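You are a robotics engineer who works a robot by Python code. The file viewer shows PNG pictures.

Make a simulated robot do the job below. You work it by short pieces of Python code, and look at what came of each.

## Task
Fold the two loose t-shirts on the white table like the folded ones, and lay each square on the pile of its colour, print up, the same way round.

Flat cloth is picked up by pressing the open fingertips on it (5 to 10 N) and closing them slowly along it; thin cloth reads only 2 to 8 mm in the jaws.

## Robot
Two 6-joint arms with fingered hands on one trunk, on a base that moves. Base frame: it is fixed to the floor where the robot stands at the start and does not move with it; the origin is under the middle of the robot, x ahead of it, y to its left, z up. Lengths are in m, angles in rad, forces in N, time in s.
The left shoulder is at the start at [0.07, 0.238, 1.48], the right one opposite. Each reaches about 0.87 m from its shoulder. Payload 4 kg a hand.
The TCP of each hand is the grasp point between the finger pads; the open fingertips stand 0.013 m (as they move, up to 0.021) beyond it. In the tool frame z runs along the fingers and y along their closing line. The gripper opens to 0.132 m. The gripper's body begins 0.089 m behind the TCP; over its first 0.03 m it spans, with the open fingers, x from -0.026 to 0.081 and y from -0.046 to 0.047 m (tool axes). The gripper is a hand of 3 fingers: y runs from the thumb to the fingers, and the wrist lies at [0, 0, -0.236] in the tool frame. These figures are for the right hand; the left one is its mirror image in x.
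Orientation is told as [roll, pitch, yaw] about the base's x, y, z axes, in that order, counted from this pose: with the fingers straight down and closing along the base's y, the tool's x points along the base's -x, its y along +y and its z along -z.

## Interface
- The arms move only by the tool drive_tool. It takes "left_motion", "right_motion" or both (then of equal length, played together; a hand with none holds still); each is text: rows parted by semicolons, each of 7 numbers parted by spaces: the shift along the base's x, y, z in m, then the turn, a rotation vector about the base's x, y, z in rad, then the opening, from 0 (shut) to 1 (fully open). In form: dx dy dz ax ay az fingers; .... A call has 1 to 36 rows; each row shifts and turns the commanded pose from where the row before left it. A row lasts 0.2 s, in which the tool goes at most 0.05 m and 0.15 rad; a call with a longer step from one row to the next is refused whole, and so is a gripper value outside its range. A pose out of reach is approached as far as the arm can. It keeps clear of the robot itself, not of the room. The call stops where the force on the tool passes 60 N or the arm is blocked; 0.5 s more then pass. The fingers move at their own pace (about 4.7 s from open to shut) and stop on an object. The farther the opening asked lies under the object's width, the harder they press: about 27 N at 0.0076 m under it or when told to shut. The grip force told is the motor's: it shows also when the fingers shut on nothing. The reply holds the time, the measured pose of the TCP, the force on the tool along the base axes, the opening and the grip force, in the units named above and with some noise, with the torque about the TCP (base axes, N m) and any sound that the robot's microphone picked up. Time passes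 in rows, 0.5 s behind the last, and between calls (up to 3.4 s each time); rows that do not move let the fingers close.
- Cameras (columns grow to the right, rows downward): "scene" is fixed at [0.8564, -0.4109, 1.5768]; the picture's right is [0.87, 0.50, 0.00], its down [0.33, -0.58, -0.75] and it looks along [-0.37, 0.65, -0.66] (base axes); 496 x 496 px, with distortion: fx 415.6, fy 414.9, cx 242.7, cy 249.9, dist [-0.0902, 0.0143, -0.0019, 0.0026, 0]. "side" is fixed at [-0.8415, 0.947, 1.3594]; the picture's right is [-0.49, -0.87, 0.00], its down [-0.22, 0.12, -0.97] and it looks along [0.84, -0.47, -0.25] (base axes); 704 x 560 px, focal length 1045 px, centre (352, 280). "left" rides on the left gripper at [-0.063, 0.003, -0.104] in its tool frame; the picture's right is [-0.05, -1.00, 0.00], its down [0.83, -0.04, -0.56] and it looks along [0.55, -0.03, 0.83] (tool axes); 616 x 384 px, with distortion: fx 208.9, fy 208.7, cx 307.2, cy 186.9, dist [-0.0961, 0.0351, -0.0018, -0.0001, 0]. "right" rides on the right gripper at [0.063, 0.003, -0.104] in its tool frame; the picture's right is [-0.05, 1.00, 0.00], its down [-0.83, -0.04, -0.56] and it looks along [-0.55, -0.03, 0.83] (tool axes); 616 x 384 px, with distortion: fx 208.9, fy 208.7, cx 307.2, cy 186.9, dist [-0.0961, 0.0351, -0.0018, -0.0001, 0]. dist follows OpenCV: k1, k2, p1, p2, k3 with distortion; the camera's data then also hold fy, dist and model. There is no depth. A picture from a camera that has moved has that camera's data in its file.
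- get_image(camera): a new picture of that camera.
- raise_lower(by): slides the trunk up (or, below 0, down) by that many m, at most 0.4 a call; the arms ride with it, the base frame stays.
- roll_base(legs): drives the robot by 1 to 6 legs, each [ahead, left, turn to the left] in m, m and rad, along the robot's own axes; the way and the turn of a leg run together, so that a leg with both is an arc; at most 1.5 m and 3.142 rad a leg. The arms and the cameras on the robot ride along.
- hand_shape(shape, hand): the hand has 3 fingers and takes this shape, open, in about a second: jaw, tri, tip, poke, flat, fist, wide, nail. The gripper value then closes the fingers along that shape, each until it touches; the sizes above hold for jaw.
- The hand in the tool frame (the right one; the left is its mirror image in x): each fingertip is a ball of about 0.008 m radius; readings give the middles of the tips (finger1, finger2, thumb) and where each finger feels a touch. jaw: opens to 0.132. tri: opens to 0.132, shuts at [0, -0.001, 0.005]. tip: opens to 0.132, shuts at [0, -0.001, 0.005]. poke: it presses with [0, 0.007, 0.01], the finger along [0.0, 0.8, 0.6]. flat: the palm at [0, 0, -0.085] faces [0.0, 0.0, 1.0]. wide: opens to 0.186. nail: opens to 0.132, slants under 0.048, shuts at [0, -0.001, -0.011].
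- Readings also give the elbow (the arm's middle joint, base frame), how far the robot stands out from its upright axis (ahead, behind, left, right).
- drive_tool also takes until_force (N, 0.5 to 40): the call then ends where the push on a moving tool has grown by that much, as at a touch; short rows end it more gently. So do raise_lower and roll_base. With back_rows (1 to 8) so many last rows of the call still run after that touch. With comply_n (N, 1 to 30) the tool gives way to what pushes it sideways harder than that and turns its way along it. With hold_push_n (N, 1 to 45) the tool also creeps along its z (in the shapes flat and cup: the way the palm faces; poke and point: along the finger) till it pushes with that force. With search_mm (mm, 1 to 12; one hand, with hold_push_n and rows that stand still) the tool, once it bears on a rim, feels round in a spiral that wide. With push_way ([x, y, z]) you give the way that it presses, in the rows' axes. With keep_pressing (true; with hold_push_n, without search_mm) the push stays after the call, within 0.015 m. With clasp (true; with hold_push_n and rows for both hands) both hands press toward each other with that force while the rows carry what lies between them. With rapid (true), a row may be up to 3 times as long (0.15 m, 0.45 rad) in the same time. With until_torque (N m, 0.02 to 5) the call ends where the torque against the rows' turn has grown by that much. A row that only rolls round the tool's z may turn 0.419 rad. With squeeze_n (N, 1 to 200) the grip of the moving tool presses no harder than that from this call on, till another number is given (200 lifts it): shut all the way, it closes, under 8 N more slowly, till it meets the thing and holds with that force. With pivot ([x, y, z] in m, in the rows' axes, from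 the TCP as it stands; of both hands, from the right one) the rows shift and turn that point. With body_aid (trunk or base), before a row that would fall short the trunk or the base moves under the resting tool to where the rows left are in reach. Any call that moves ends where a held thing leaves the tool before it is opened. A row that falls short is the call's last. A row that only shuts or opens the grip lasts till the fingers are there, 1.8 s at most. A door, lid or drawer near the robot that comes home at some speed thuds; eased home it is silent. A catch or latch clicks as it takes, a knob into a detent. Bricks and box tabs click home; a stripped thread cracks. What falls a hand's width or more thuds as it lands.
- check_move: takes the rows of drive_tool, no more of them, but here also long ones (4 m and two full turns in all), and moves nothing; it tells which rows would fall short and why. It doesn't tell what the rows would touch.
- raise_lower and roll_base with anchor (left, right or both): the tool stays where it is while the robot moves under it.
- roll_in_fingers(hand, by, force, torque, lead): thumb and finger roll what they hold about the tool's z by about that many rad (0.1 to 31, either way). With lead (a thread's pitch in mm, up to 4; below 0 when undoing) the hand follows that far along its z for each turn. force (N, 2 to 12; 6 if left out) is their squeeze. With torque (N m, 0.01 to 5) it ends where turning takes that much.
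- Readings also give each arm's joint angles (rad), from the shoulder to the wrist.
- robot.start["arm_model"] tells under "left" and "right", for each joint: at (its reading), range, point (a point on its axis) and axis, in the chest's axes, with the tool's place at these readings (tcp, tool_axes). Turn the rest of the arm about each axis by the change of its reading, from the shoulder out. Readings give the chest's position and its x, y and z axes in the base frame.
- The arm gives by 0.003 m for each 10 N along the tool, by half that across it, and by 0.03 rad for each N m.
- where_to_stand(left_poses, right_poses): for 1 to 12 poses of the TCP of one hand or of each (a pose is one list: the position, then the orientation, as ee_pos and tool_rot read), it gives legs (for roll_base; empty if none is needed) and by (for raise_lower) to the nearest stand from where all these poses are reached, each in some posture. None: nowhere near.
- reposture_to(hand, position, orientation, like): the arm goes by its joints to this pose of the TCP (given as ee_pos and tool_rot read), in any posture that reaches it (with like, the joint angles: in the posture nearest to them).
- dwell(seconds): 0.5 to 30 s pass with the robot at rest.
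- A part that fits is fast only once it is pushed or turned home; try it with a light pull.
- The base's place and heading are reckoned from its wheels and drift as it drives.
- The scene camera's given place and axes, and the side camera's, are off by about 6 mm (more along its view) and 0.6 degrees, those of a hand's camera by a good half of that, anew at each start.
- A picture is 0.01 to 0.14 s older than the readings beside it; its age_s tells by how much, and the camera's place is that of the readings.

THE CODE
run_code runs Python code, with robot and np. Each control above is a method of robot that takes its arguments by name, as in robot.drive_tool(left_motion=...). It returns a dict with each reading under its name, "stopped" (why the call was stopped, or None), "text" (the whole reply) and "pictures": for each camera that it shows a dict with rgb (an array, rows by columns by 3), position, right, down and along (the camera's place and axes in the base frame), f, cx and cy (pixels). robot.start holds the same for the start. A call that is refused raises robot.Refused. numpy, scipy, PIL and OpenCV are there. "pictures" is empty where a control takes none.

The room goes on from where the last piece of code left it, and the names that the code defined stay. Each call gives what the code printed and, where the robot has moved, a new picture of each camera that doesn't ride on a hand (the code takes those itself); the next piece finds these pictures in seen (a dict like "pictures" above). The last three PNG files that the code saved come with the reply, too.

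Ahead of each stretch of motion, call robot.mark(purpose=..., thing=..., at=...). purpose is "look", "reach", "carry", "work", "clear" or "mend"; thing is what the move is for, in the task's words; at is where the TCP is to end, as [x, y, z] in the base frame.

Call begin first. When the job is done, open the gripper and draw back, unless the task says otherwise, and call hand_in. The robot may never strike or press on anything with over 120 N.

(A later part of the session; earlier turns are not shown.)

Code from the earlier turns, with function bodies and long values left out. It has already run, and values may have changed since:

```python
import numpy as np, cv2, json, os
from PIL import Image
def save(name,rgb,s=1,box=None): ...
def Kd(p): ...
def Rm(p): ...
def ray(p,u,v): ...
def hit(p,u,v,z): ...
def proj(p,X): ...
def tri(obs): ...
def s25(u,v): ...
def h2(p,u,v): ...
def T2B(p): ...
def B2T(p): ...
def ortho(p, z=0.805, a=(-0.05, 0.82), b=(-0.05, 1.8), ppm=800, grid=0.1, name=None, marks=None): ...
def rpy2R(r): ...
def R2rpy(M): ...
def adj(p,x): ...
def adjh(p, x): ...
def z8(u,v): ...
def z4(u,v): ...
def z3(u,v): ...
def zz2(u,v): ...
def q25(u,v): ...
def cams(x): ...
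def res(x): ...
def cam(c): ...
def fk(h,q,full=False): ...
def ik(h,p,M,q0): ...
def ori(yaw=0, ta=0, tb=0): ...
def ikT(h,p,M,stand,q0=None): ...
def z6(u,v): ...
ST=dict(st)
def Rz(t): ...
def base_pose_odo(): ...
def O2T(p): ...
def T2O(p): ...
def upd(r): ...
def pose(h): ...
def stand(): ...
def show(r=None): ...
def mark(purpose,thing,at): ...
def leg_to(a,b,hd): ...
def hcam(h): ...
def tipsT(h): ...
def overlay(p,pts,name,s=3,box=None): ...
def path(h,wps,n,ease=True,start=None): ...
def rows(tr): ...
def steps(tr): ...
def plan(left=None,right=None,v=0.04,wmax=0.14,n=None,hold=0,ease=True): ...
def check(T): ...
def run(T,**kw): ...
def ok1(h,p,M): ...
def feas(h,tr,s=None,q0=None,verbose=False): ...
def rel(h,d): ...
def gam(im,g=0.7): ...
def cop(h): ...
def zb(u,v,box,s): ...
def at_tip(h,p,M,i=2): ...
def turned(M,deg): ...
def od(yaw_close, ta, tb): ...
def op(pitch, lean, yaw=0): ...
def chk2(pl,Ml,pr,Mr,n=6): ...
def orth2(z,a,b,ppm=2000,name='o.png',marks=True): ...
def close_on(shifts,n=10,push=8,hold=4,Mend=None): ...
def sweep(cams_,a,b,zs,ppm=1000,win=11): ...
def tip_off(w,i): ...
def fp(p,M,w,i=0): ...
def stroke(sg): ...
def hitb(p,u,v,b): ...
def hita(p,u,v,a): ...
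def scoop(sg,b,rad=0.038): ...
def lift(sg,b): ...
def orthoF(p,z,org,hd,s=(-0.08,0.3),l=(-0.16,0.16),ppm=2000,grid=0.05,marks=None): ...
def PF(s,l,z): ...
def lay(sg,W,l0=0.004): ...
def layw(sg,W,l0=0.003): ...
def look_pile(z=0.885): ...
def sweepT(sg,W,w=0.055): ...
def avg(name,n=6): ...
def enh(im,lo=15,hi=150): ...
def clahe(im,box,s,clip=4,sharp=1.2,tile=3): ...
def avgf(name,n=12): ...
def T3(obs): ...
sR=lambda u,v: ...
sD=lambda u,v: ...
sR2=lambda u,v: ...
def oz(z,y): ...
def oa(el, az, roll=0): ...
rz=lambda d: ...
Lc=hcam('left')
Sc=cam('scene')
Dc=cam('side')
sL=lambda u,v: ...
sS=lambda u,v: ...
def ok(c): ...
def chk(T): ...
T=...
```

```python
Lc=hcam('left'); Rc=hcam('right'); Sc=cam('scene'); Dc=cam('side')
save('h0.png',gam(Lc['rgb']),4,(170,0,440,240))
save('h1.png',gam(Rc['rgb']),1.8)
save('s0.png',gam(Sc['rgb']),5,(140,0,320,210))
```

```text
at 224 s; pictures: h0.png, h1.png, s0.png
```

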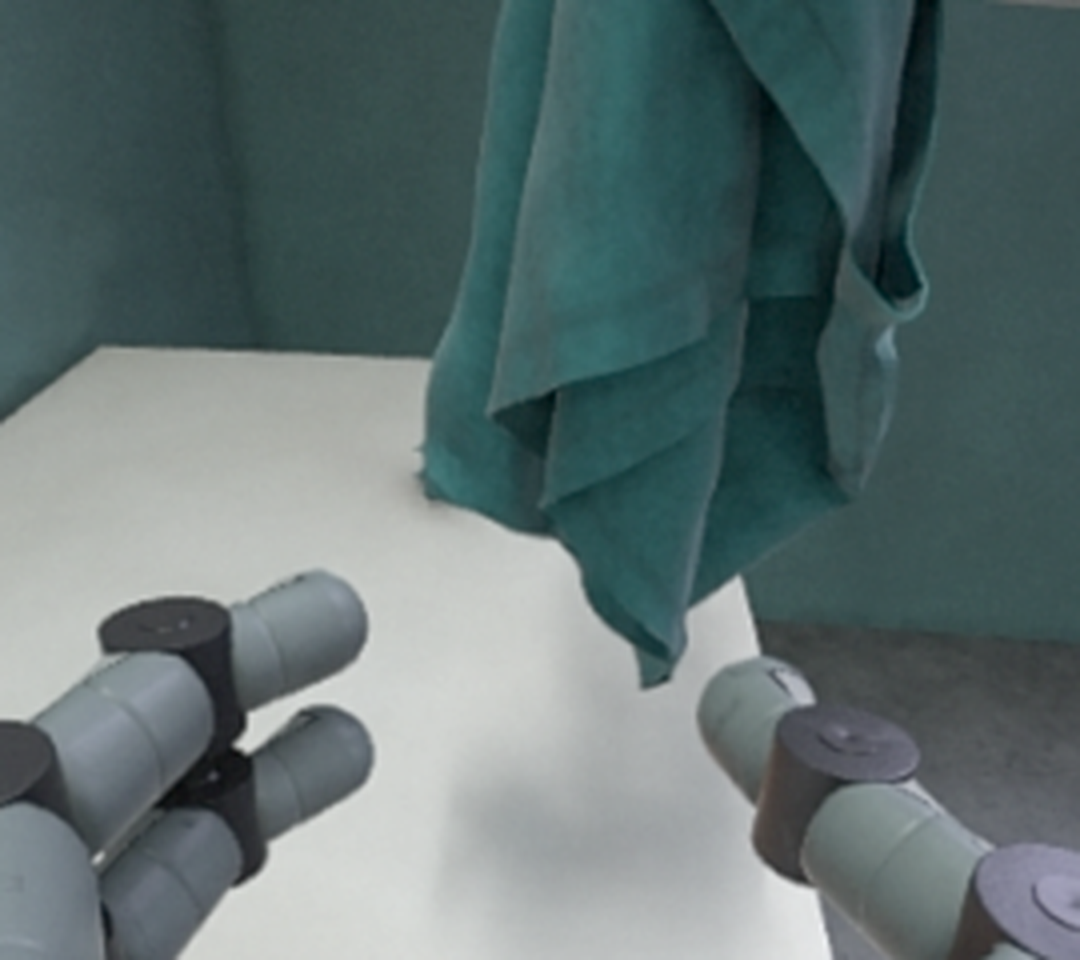

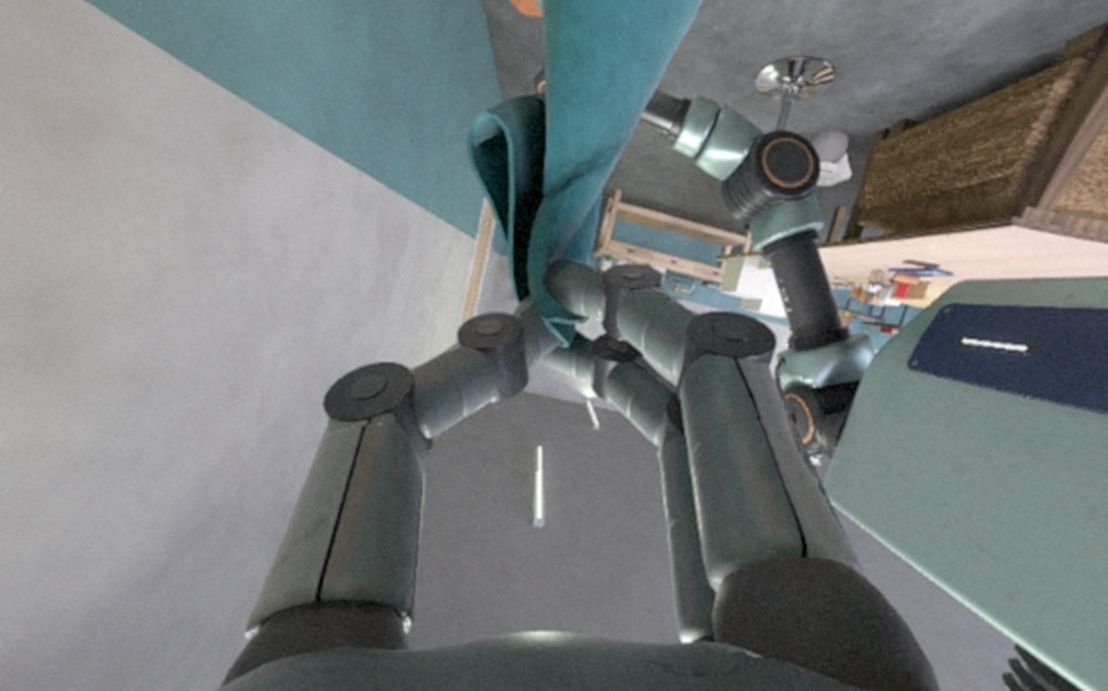

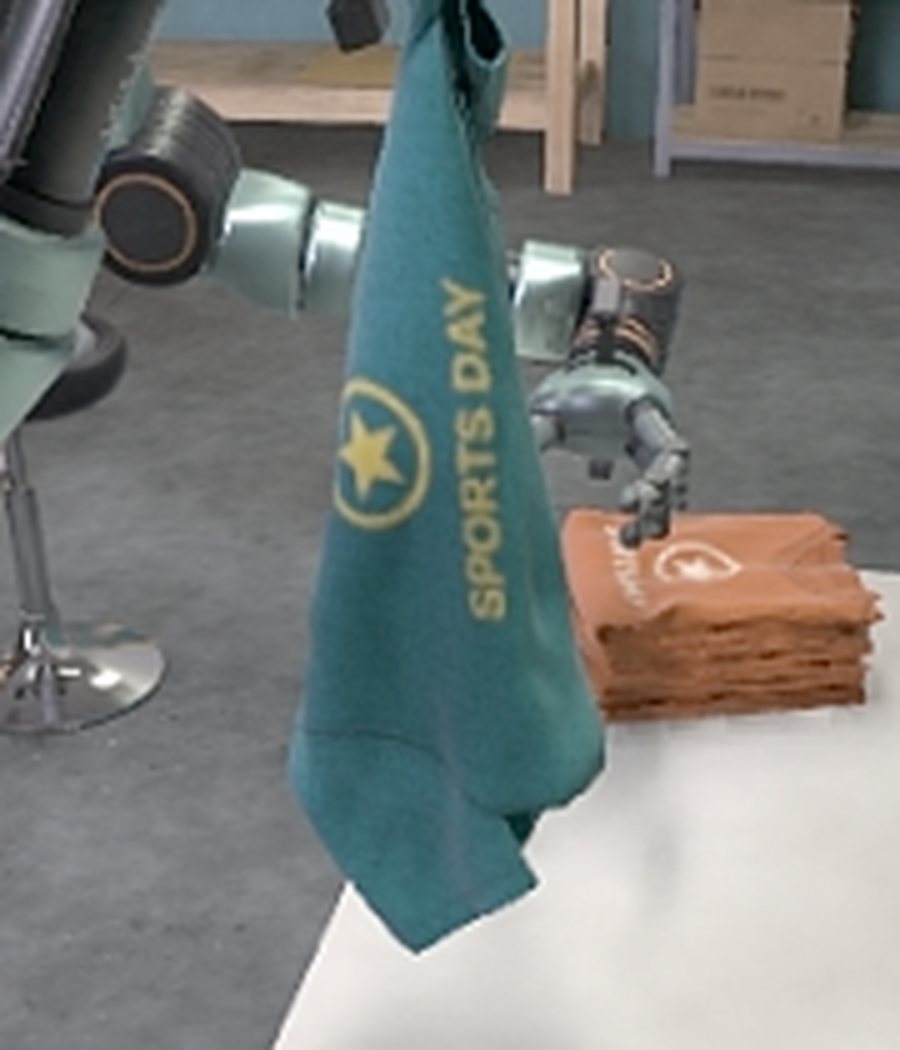

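```python
Lc=avgf('left',8); Dc=avgf('side',4)
Image.fromarray(clahe(Lc['f32'],(260,0,420,180),6,3)).save('a.png')
save('s1.png',gam(Dc['rgb']),4,(150,100,320,370))
save('h0.png',gam(Lc['rgb']),6,(260,0,420,180))
```

```text
at 224 s; pictures: a.png, s1.png, h0.png
```

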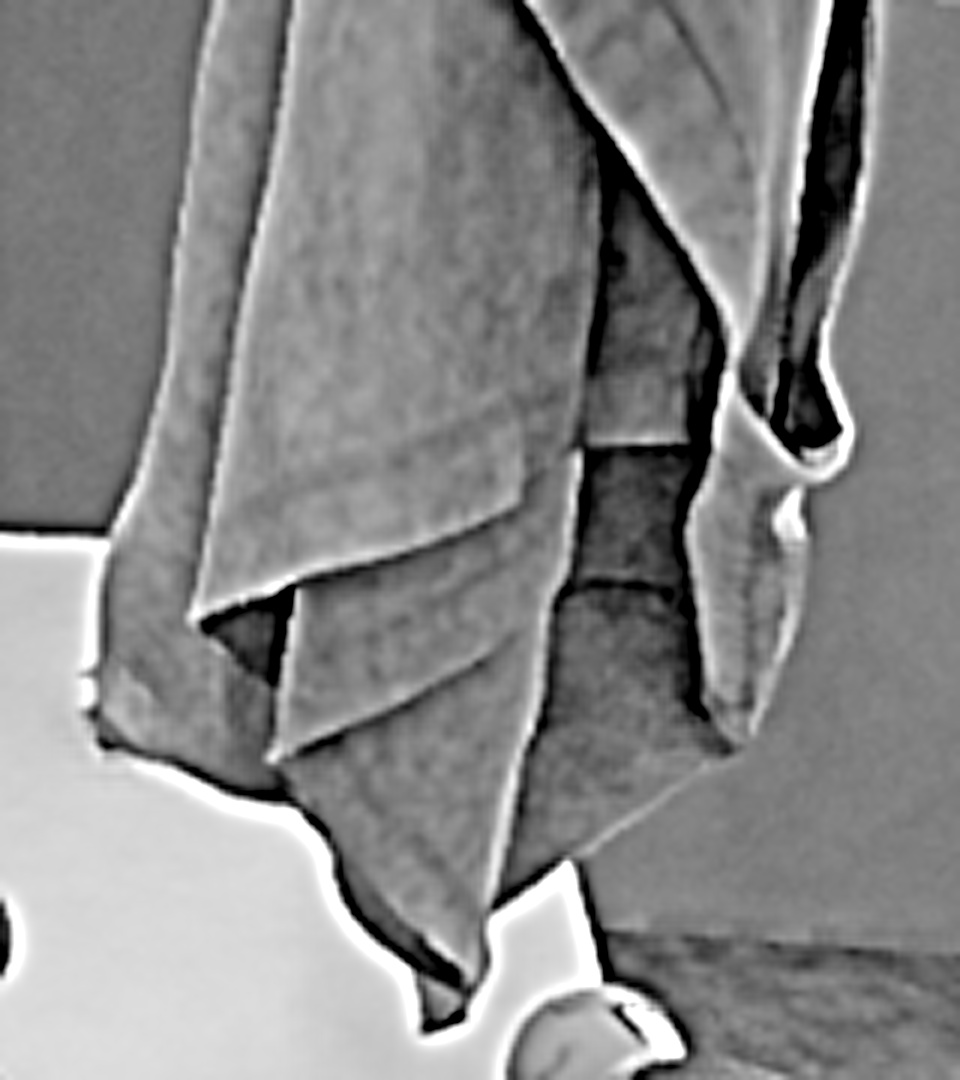

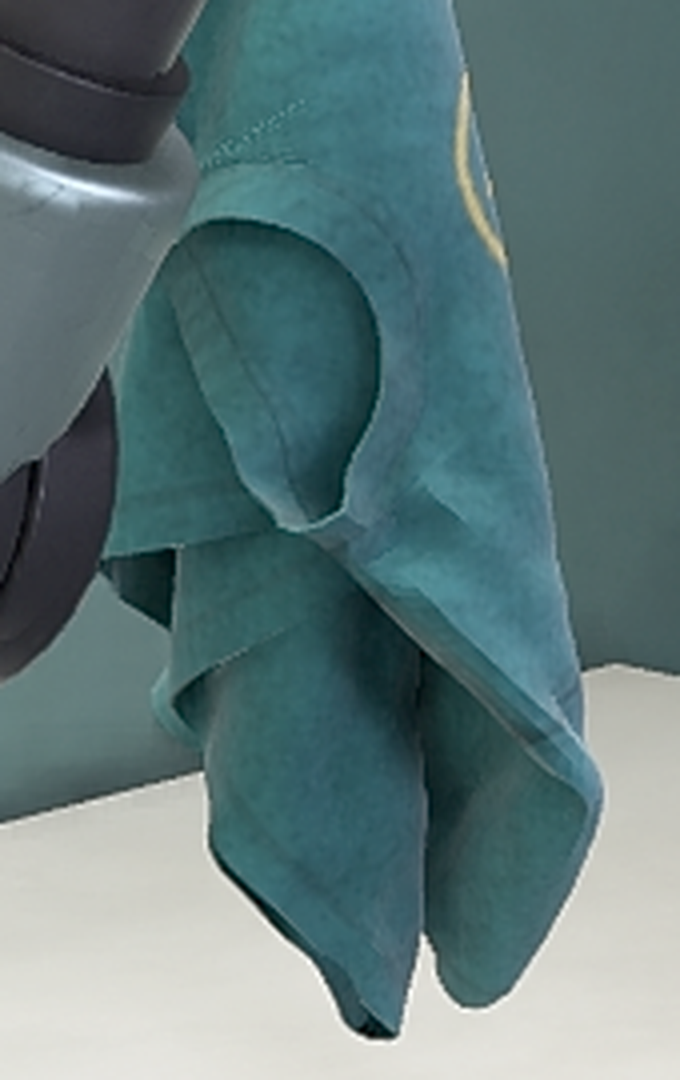

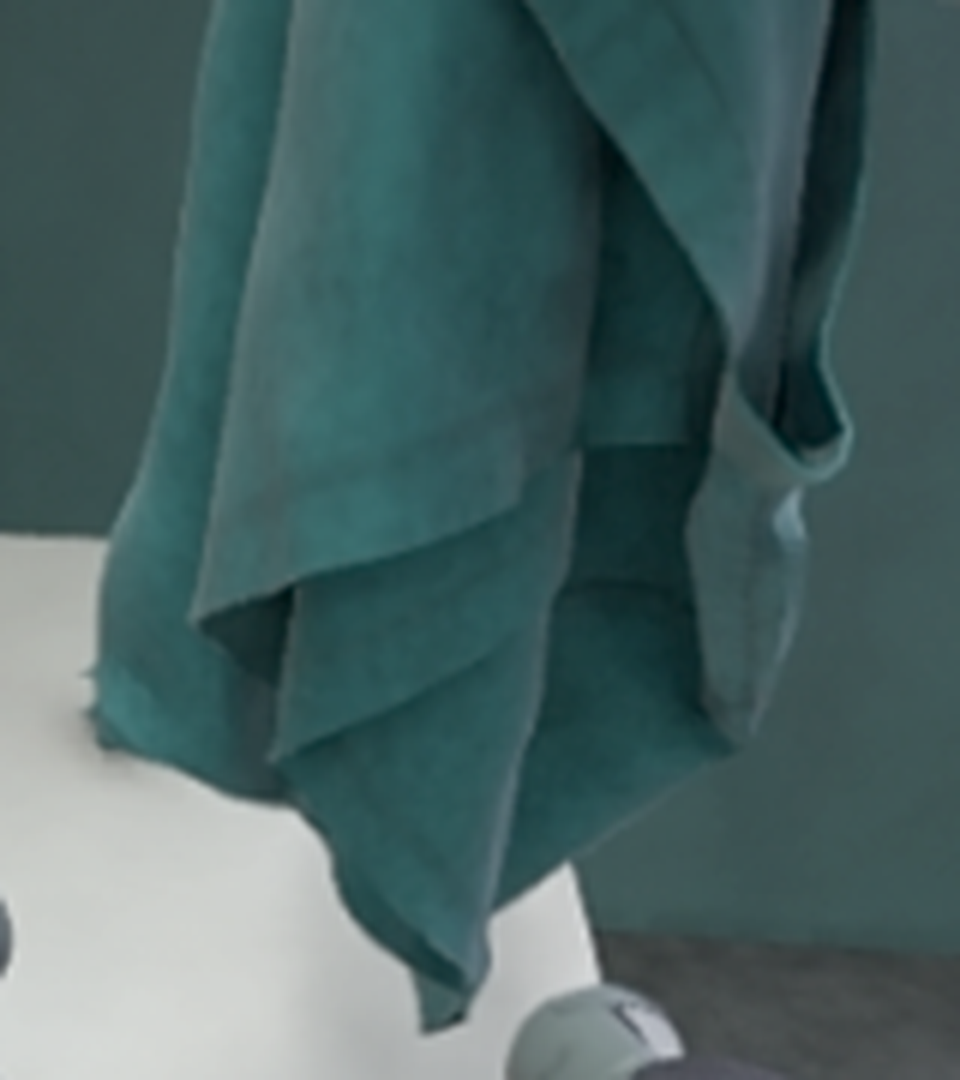

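```python
sL=lambda u,v:(Lc,260+u/6-.5,v/6-.5)
sD=lambda u,v:(Dc,150+u/4-.5,100+v/4-.5)
G=pose('right')[0]
for nm,l_,d_ in [('tip1',(195,620),(100,565)),('tip2',(270,760),(172,695)),('low',(440,1030),(380,1038)),('collar',(810,478),(305,530)),('shoulder',(745,745),(600,795)),('fold2',(330,850),(212,848))]:
    X=T3([sL(*l_),sD(*d_)]); print(nm,X,np.linalg.norm(X-G).round(3))
for nm,l_ in [('step',(520,505)),('e1',(585,445)),('e2',(690,445)),('p2',(490,660))]:
    for b_ in (0.88,0.86,0.84,0.82,0.80,0.78):
        X=hitb(*sL(*l_),b_); X=X if abs(X[1]-b_)<1e-6 else B2T(X)
        print(nm,X.round(3),np.linalg.norm(X-G).round(3),((proj(Dc,T2B(X))-[150,100]+.5)*4).round())
```

```text
[array([0.008, 0.008])] tip1 [0.18  0.837 1.072] 0.361
[array([0.006, 0.006])] tip2 [0.164 0.825 1.033] 0.396
[array([0.003, 0.003])] low [0.109 0.792 0.928] 0.497
[array([0.002, 0.002])] collar [0.069 0.851 1.107] 0.326
[array([0.003, 0.003])] shoulder [0.034 0.767 1.016] 0.419
[array([0.004, 0.004])] fold2 [0.149 0.818 0.995] 0.432
step [0.125 0.88  1.104] 0.331 [[ 99. 535.]]
step [0.122 0.86  1.098] 0.333 [[159. 545.]]
step [0.119 0.84  1.092] 0.335 [[218. 555.]]
step [0.116 0.82  1.087] 0.339 [[276. 565.]]
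step [0.113 0.8   1.081] 0.345 [[332. 574.]]
step [0.11  0.78  1.075] 0.351 [[388. 583.]]
e1 [0.116 0.88  1.114] 0.322 [[117. 506.]]
e1 [0.112 0.86  1.109] 0.322 [[179. 514.]]
e1 [0.108 0.84  1.104] 0.324 [[240. 521.]]
e1 [0.105 0.82  1.099] 0.327 [[300. 528.]]
e1 [0.101 0.8   1.094] 0.331 [[358. 536.]]
e1 [0.097 0.78  1.089] 0.337 [[415. 543.]]
e2 [0.1   0.88  1.115] 0.321 [[154. 509.]]
e2 [0.094 0.86  1.11 ] 0.321 [[220. 517.]]
e2 [0.089 0.84  1.106] 0.323 [[284. 525.]]
e2 [0.084 0.82  1.101] 0.326 [[348. 532.]]
e2 [0.078 0.8   1.096] 0.331 [[410. 540.]]
e2 [0.073 0.78  1.091] 0.337 [[471. 547.]]
p2 [0.125 0.88  1.078] 0.357 [[101. 623.]]
p2 [0.122 0.86  1.07 ] 0.361 [[161. 640.]]
p2 [0.119 0.84  1.061] 0.366 [[220. 656.]]
p2 [0.117 0.82  1.053] 0.373 [[277. 673.]]
p2 [0.114 0.8   1.045] 0.381 [[333. 688.]]
p2 [0.111 0.78  1.036] 0.389 [[388. 704.]]
at 224 s; pictures: none, as the robot has not moved
```

```python
pR,_=pose('right'); pr=np.array([0.14,0.858,1.425])
T=plan(right=[(pR+(pr-pR)*k/3,oa(65,86,-108+140*k/3),0) for k in (1,2,3)],left=[(np.array([0.125,1.05,0.975]),oa(70,-80,-90),0.05)],hold=3)
if chk(T):
    mark('reach','teal t-shirt: second sleeve',(0.11,0.87,0.945))
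    r=run(T); print(r['stopped'], r['right_joint angles'])
```

```text
25 rows: every row is in reach
left fingertips at the last pose, as now bent (base frame): [[0.266, 0.706, 0.984], [0.264, 0.713, 0.962], [0.207, 0.677, 0.973]]
right fingertips at the last pose, as now bent (base frame): [[0.304, 0.528, 1.434], [0.324, 0.526, 1.42], [0.312, 0.52, 1.423]]
left [0.124 1.051 0.974] rpy [ -0. -70. -80.] w 0.0488 gf 0.0 F [ 0.265 -2.536 -1.6  ]
right [0.14  0.859 1.425] rpy [ 61.  29. -19.] w 0.0016 gf 26.8 F [-0.76  -0.048 -1.   ]
stand [-0.365  0.862  0.568  1.49 ] t 229.4
None [0.71, -0.035, 0.0, 1.916, 1.251, -1.925, 0.009]
at 230 s; pictures: scene, side
```

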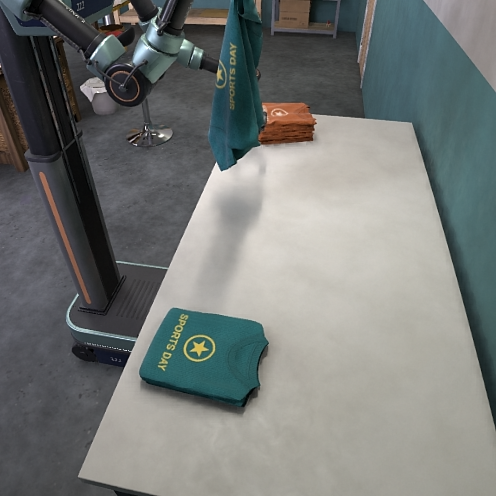

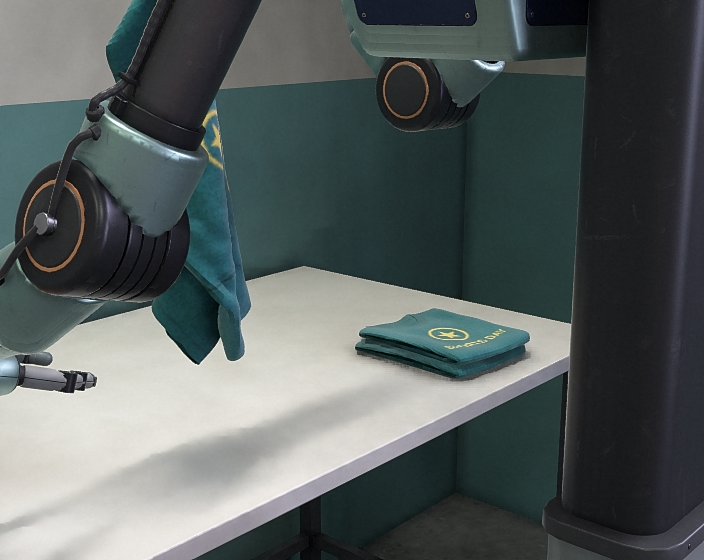

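```python
Lc=hcam('left'); Rc=hcam('right'); Sc=cam('scene'); Dc=cam('side')
save('h0.png',gam(Lc['rgb']),4,(170,0,440,240))
save('h1.png',gam(Rc['rgb']),3,(150,60,450,300))
save('s0.png',gam(Sc['rgb']),5,(150,0,330,210))
```

```text
at 230 s; pictures: h0.png, h1.png, s0.png
```

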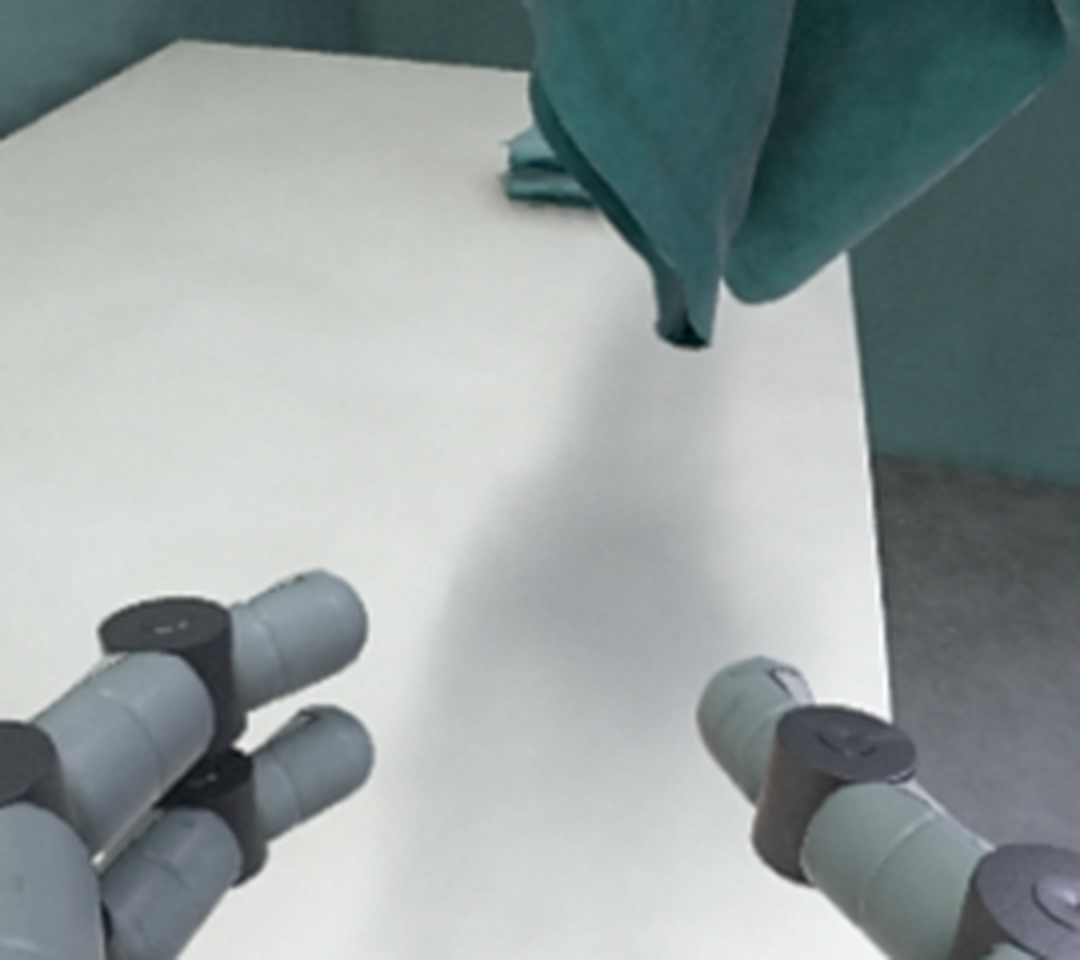

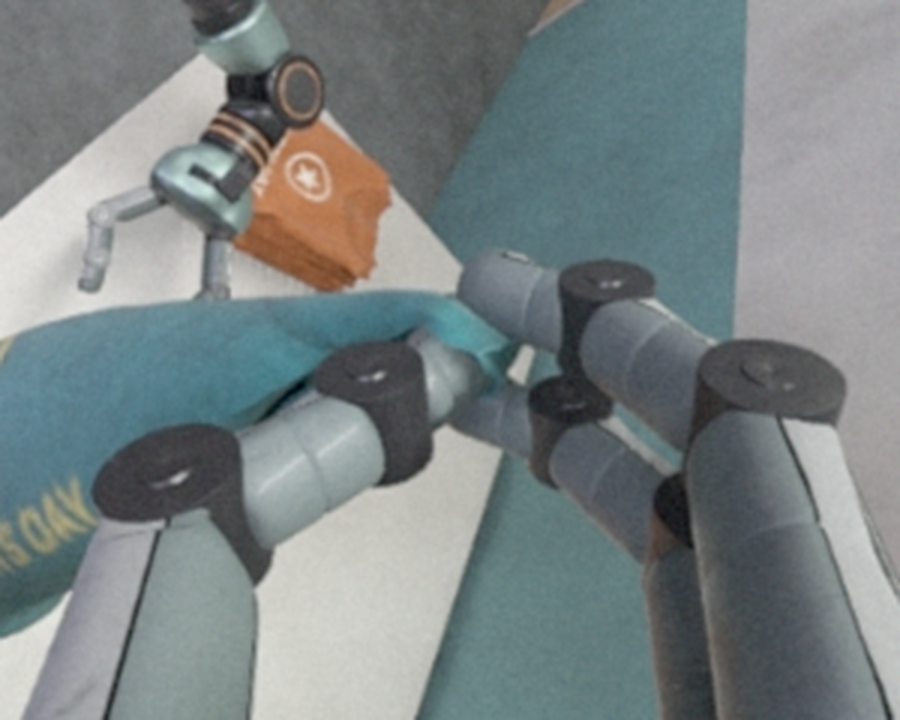

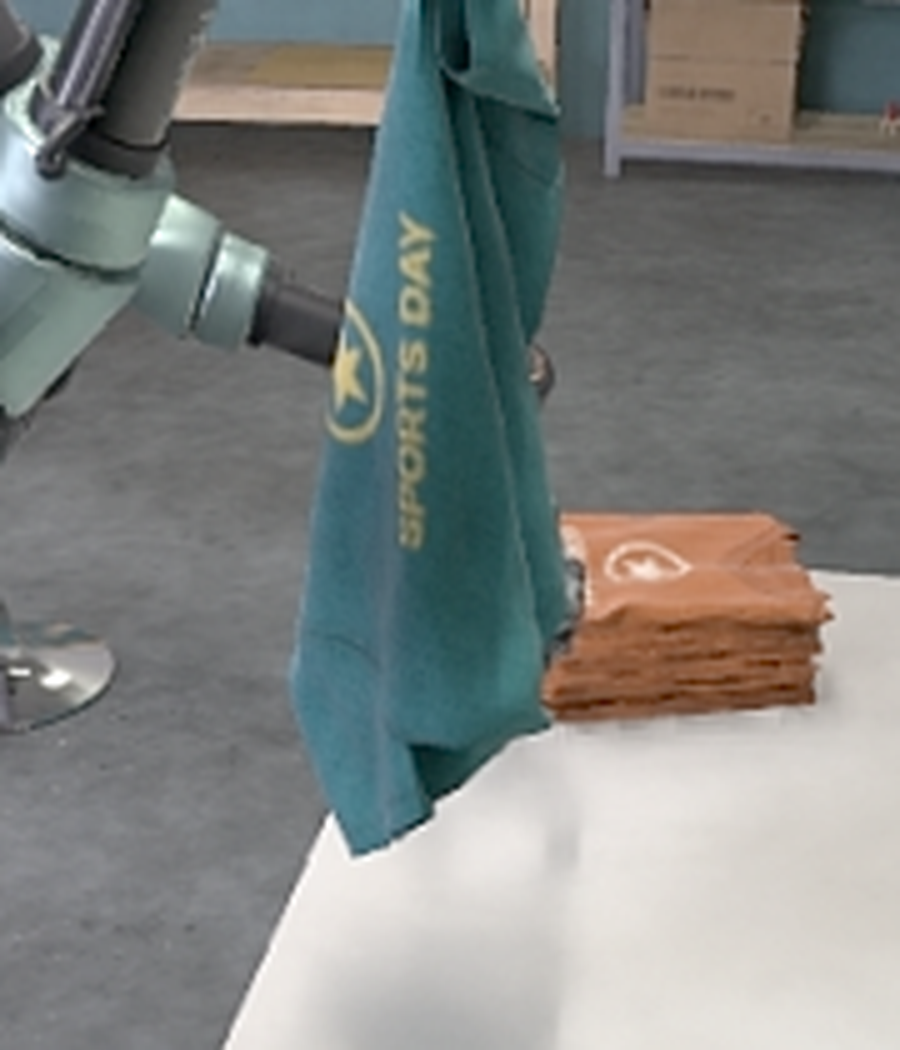

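```python
sL=lambda u,v:(Lc,170+u/4-.5,v/4-.5)
sS=lambda u,v:(Sc,150+u/5-.5,v/5-.5)
save('s1.png',gam(Dc['rgb']),6,(130,230,290,380))
print('tip',T3([sL(755,303),sS(353,857)]),T3([sL(755,303),(Dc,233,361)]),T3([sS(353,857),(Dc,233,361)]))
print('shoulder',T3([sL(1065,50),sS(292,680)]))
print('hem',T3([sL(685,348),(Dc,198,364)]))
for z in (0.95,0.96,0.97):
    X=hit(*sS(432,818),z); print(B2T(X).round(3),((proj(Dc,X)-[130,230]+.5)*6).round(),((proj(Lc,X)-[170,0]+.5)*4).round())
# offset of odometry vs scene from the left fingertips
tp=tipsT('left'); print(tp, ((proj(Dc,np.array([T2B(t) for t in tp]))).round()))
```

```text
[array([0.006, 0.006])] [array([0.001, 0.001])] [array([0.004, 0.004])] tip [0.089 0.822 0.939] [0.095 0.821 0.938] [0.084 0.827 0.941]
[array([0.001, 0.001])] shoulder [0.04  0.868 1.026]
[array([0.002, 0.002])] hem [0.116 0.86  0.938]
[0.122 0.858 0.95 ] [[392. 753.]] [[673. 299.]]
[0.126 0.841 0.96 ] [[443. 683.]] [[673. 243.]]
[0.129 0.824 0.97 ] [[492. 614.]] [[672. 189.]]
[[0.158 1.048 0.984]
 [0.157 1.055 0.961]
 [0.092 1.041 0.972]] [[ 39. 361.]
 [ 35. 383.]
 [ 81. 383.]]
at 230 s; pictures: s1.png
```

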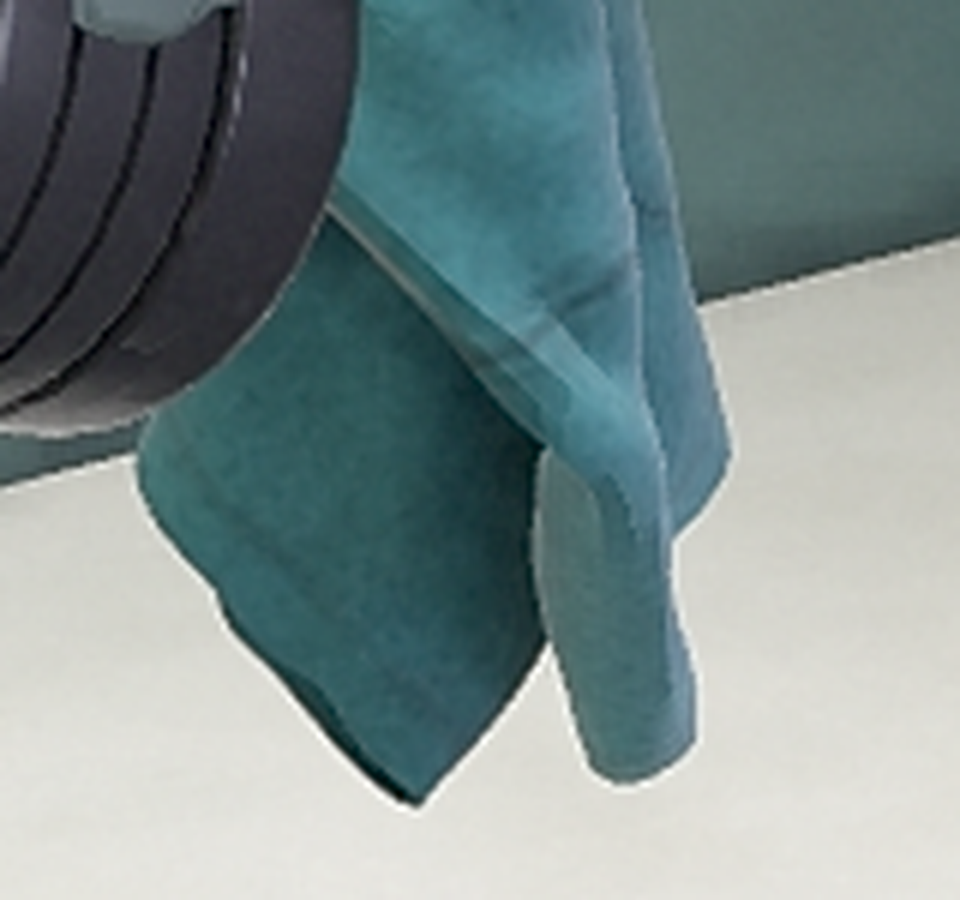

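```python
T=plan(right=[(np.array([0.235,0.90,1.535]),oa(78,74,30),0)],left=[(np.array([0.125,0.985,1.045]),oa(95,-60,-90),0.045)],n=10,hold=4)
if chk(T):
    mark('reach','teal t-shirt: second sleeve',(0.18,0.875,1.07))
    r=run(T); print(r['stopped'], r['right_joint angles'])
```

```text
14 rows: every row is in reach
left fingertips at the last pose, as now bent (base frame): [[0.281, 0.657, 1.058], [0.284, 0.656, 1.034], [0.239, 0.606, 1.046]]
right fingertips at the last pose, as now bent (base frame): [[0.382, 0.598, 1.546], [0.4, 0.595, 1.531], [0.388, 0.591, 1.534]]
left [0.126 0.985 1.045] rpy [-175.  -85.  116.] w 0.0442 gf 0.0 F [ 0.951 -2.993 -2.2  ]
right [0.235 0.9   1.535] rpy [ 76.  29. -23.] w 0.0016 gf 28.1 F [-0.639 -0.303 -0.8  ]
stand [-0.365  0.862  0.568  1.49 ] t 232.6
None [0.942, -0.126, 0.0, 1.677, 1.096, -1.62, 0.016]
at 233 s; pictures: scene, side
```

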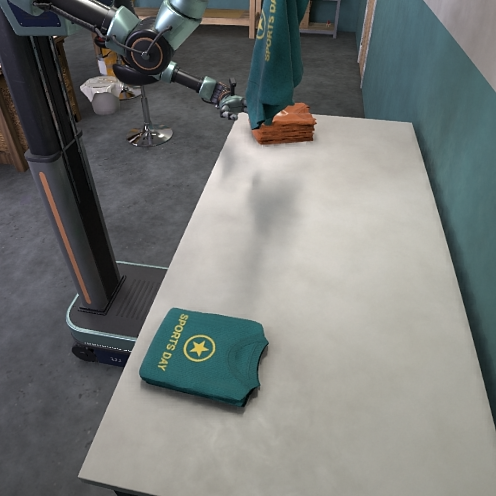

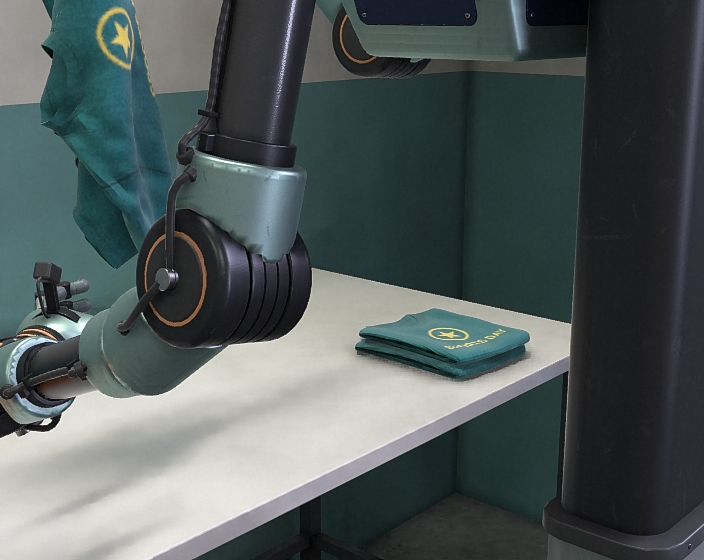

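```python
Lc=hcam('left'); Rc=hcam('right'); Sc=cam('scene'); Dc=cam('side')
save('h0.png',gam(Lc['rgb']),4,(170,0,440,240))
save('s1.png',gam(Dc['rgb']),4,(0,100,280,340))
save('s0.png',gam(Sc['rgb']),6,(190,0,350,160))
```

```text
at 234 s; pictures: h0.png, s1.png, s0.png
```

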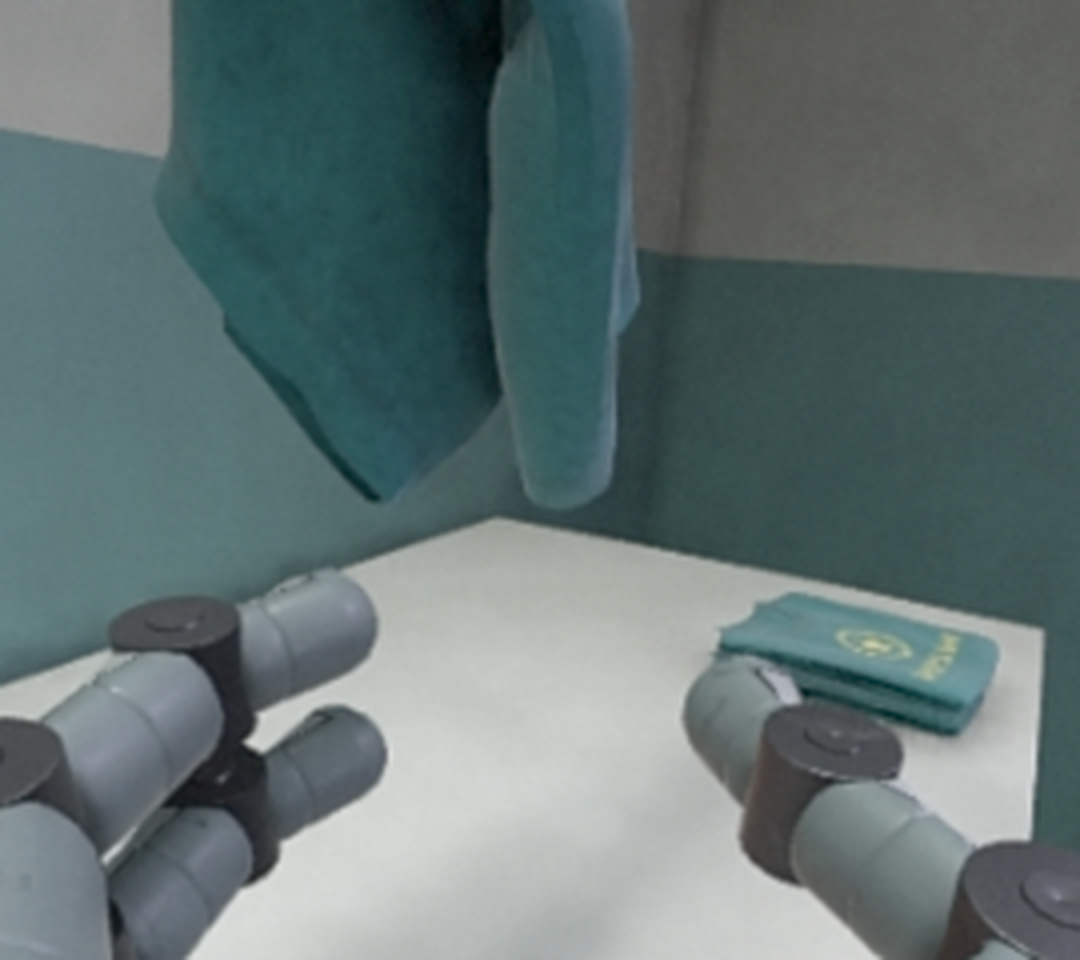

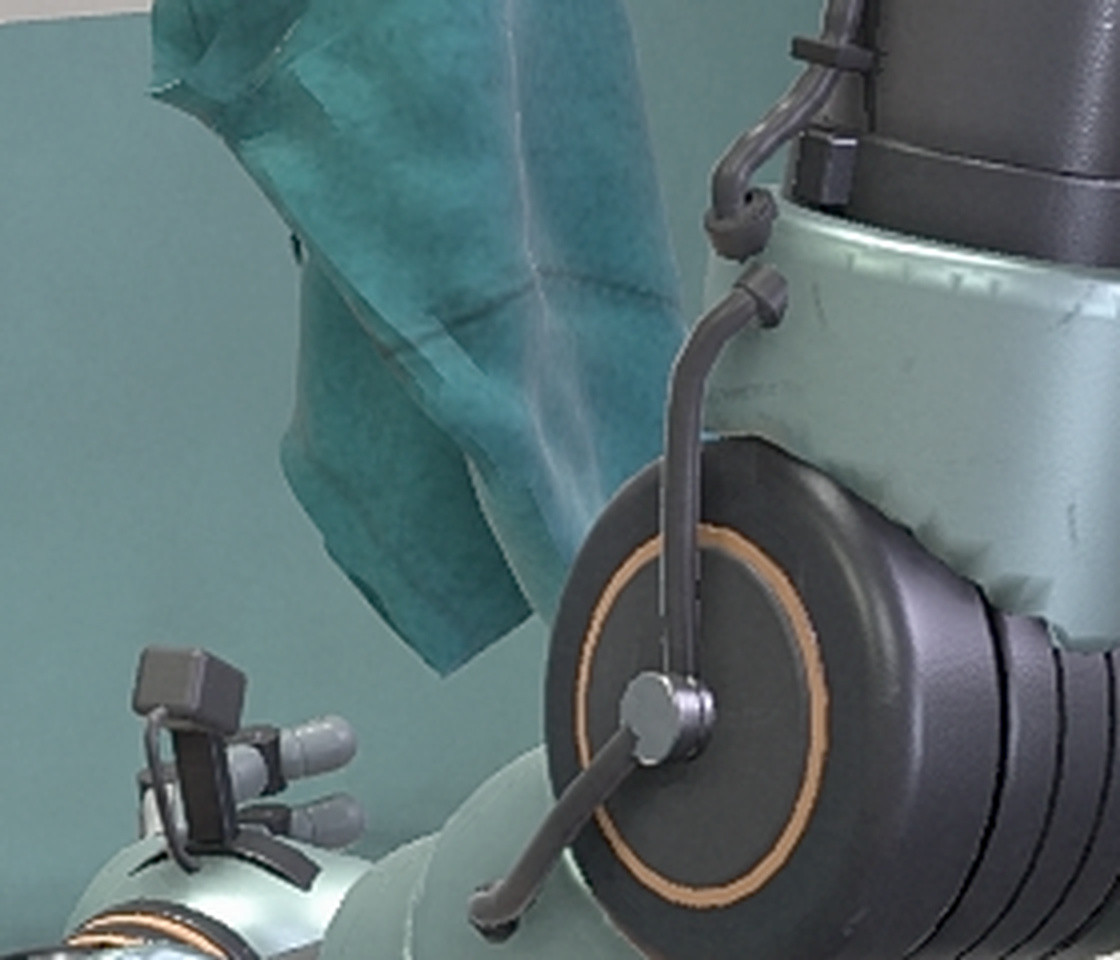

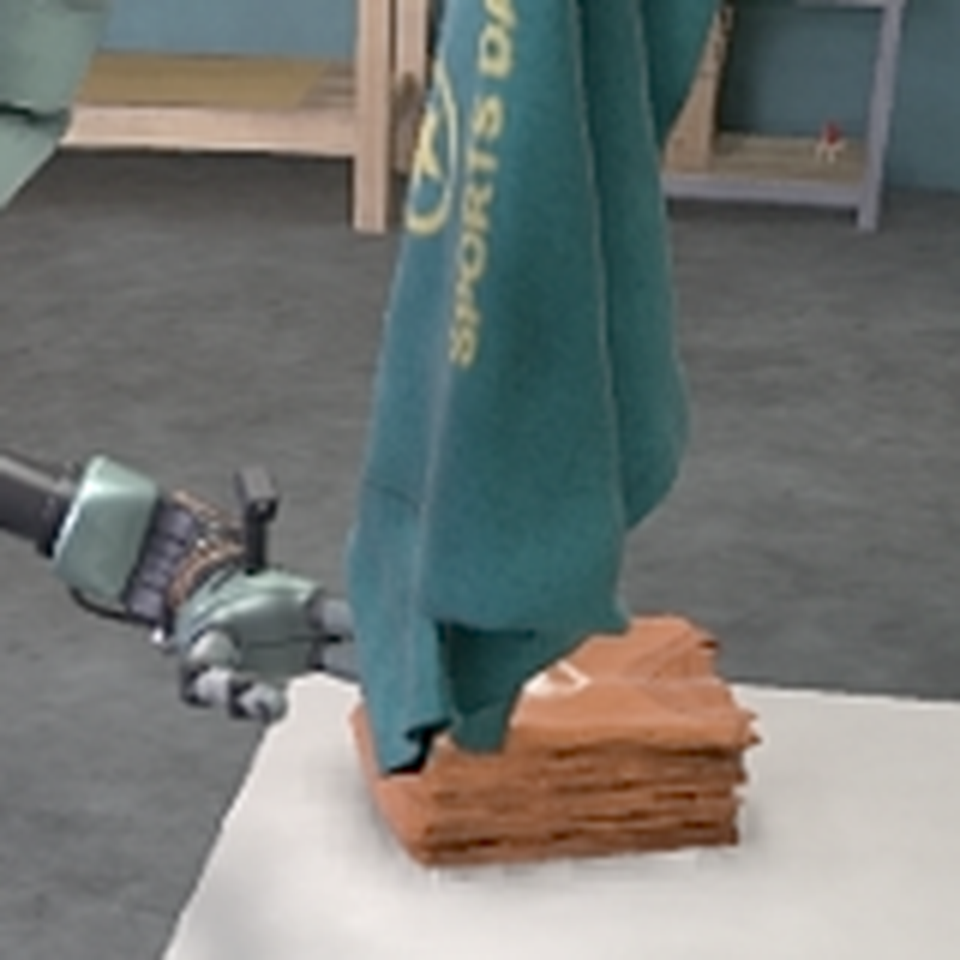

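```python
Lc=hcam('left'); Sc=cam('scene'); Dc=cam('side')
def mask_teal(im):
    im=im.astype(int); return (im[...,1]-im[...,0]>12)&(im[...,2]-im[...,0]>8)
save('h0.png',gam(Lc['rgb']),4,(170,0,440,240))
save('s0.png',gam(Sc['rgb']),6,(190,0,350,160))
sL=lambda u,v:(Lc,170+u/4-.5,v/4-.5)
sS=lambda u,v:(Sc,190+u/6-.5,v/6-.5)
tp=tipsT('left'); print(tp,((proj(Sc,T2B(tp[2]))-[190,0]+.5)*6).round())
print('tip',T3([sL(565,508),sS(400,775)]))
for z in (1.045,1.05,1.055,1.06): print(B2T(hit(*sL(565,508),z)).round(3),B2T(hit(*sS(400,775),z)).round(3))
print('hem',T3([sL(380,502),(Dc,443/4-.5,100+678/4-.5)]))
```

```text
[[0.154 0.997 1.058]
 [0.156 0.994 1.034]
 [0.101 0.965 1.046]] [[274. 702.]]
[array([0.001, 0.001])] tip [0.178 0.886 1.05 ]
[0.192 0.864 1.045] [0.175 0.896 1.045]
[0.181 0.884 1.05 ] [0.177 0.885 1.05 ]
[0.17  0.904 1.055] [0.179 0.875 1.055]
[0.159 0.923 1.06 ] [0.18  0.865 1.06 ]
[array([0., 0.])] hem [0.242 0.887 1.043]
at 234 s; pictures: h0.png, s0.png
```

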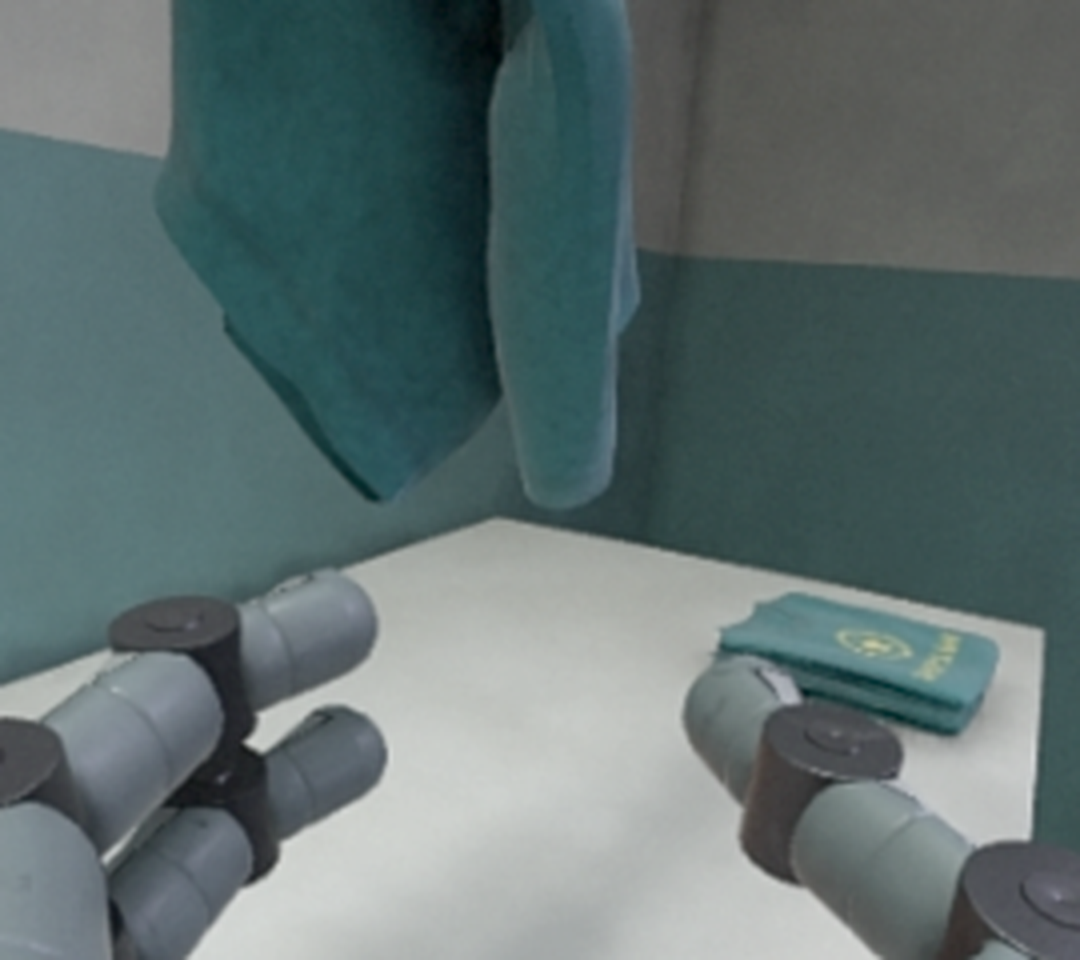

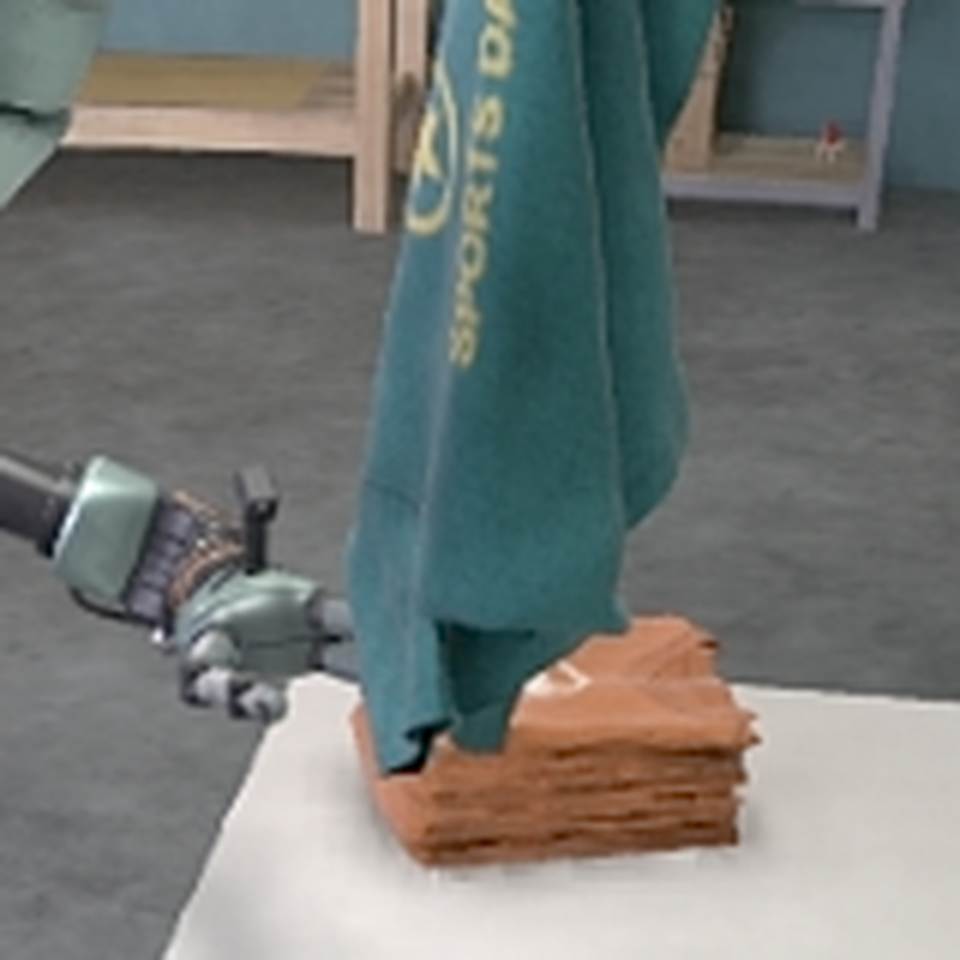

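```python
Mg=oa(97,-60,-90)
T=plan(left=[(np.array([0.160,0.921,1.055]),Mg,0.044),(np.array([0.182,0.883,1.071]),Mg,0.042)],n=7)
if chk(T):
    mark('reach','teal t-shirt: second sleeve',(0.182,0.883,1.071))
    r=run(T)
Lc=hcam('left'); Sc=cam('scene')
save('h0.png',gam(Lc['rgb']),4,(170,0,440,260))
save('s0.png',gam(Sc['rgb']),8,(210,50,320,150))
```

```text
7 rows: every row is in reach
left fingertips at the last pose, as now bent (base frame): [[0.367, 0.579, 1.084], [0.37, 0.577, 1.06], [0.327, 0.531, 1.072]]
left [0.182 0.882 1.071] rpy [178. -83. 122.] w 0.0415 gf 0.0 F [ 0.918 -3.087 -2.1  ]
right [0.235 0.899 1.535] rpy [ 76.  29. -23.] w 0.0016 gf 26.3 F [-0.854 -0.014 -1.   ]
stand [-0.365  0.862  0.568  1.49 ] t 235.7
at 236 s; pictures: scene, side, h0.png, s0.png
```

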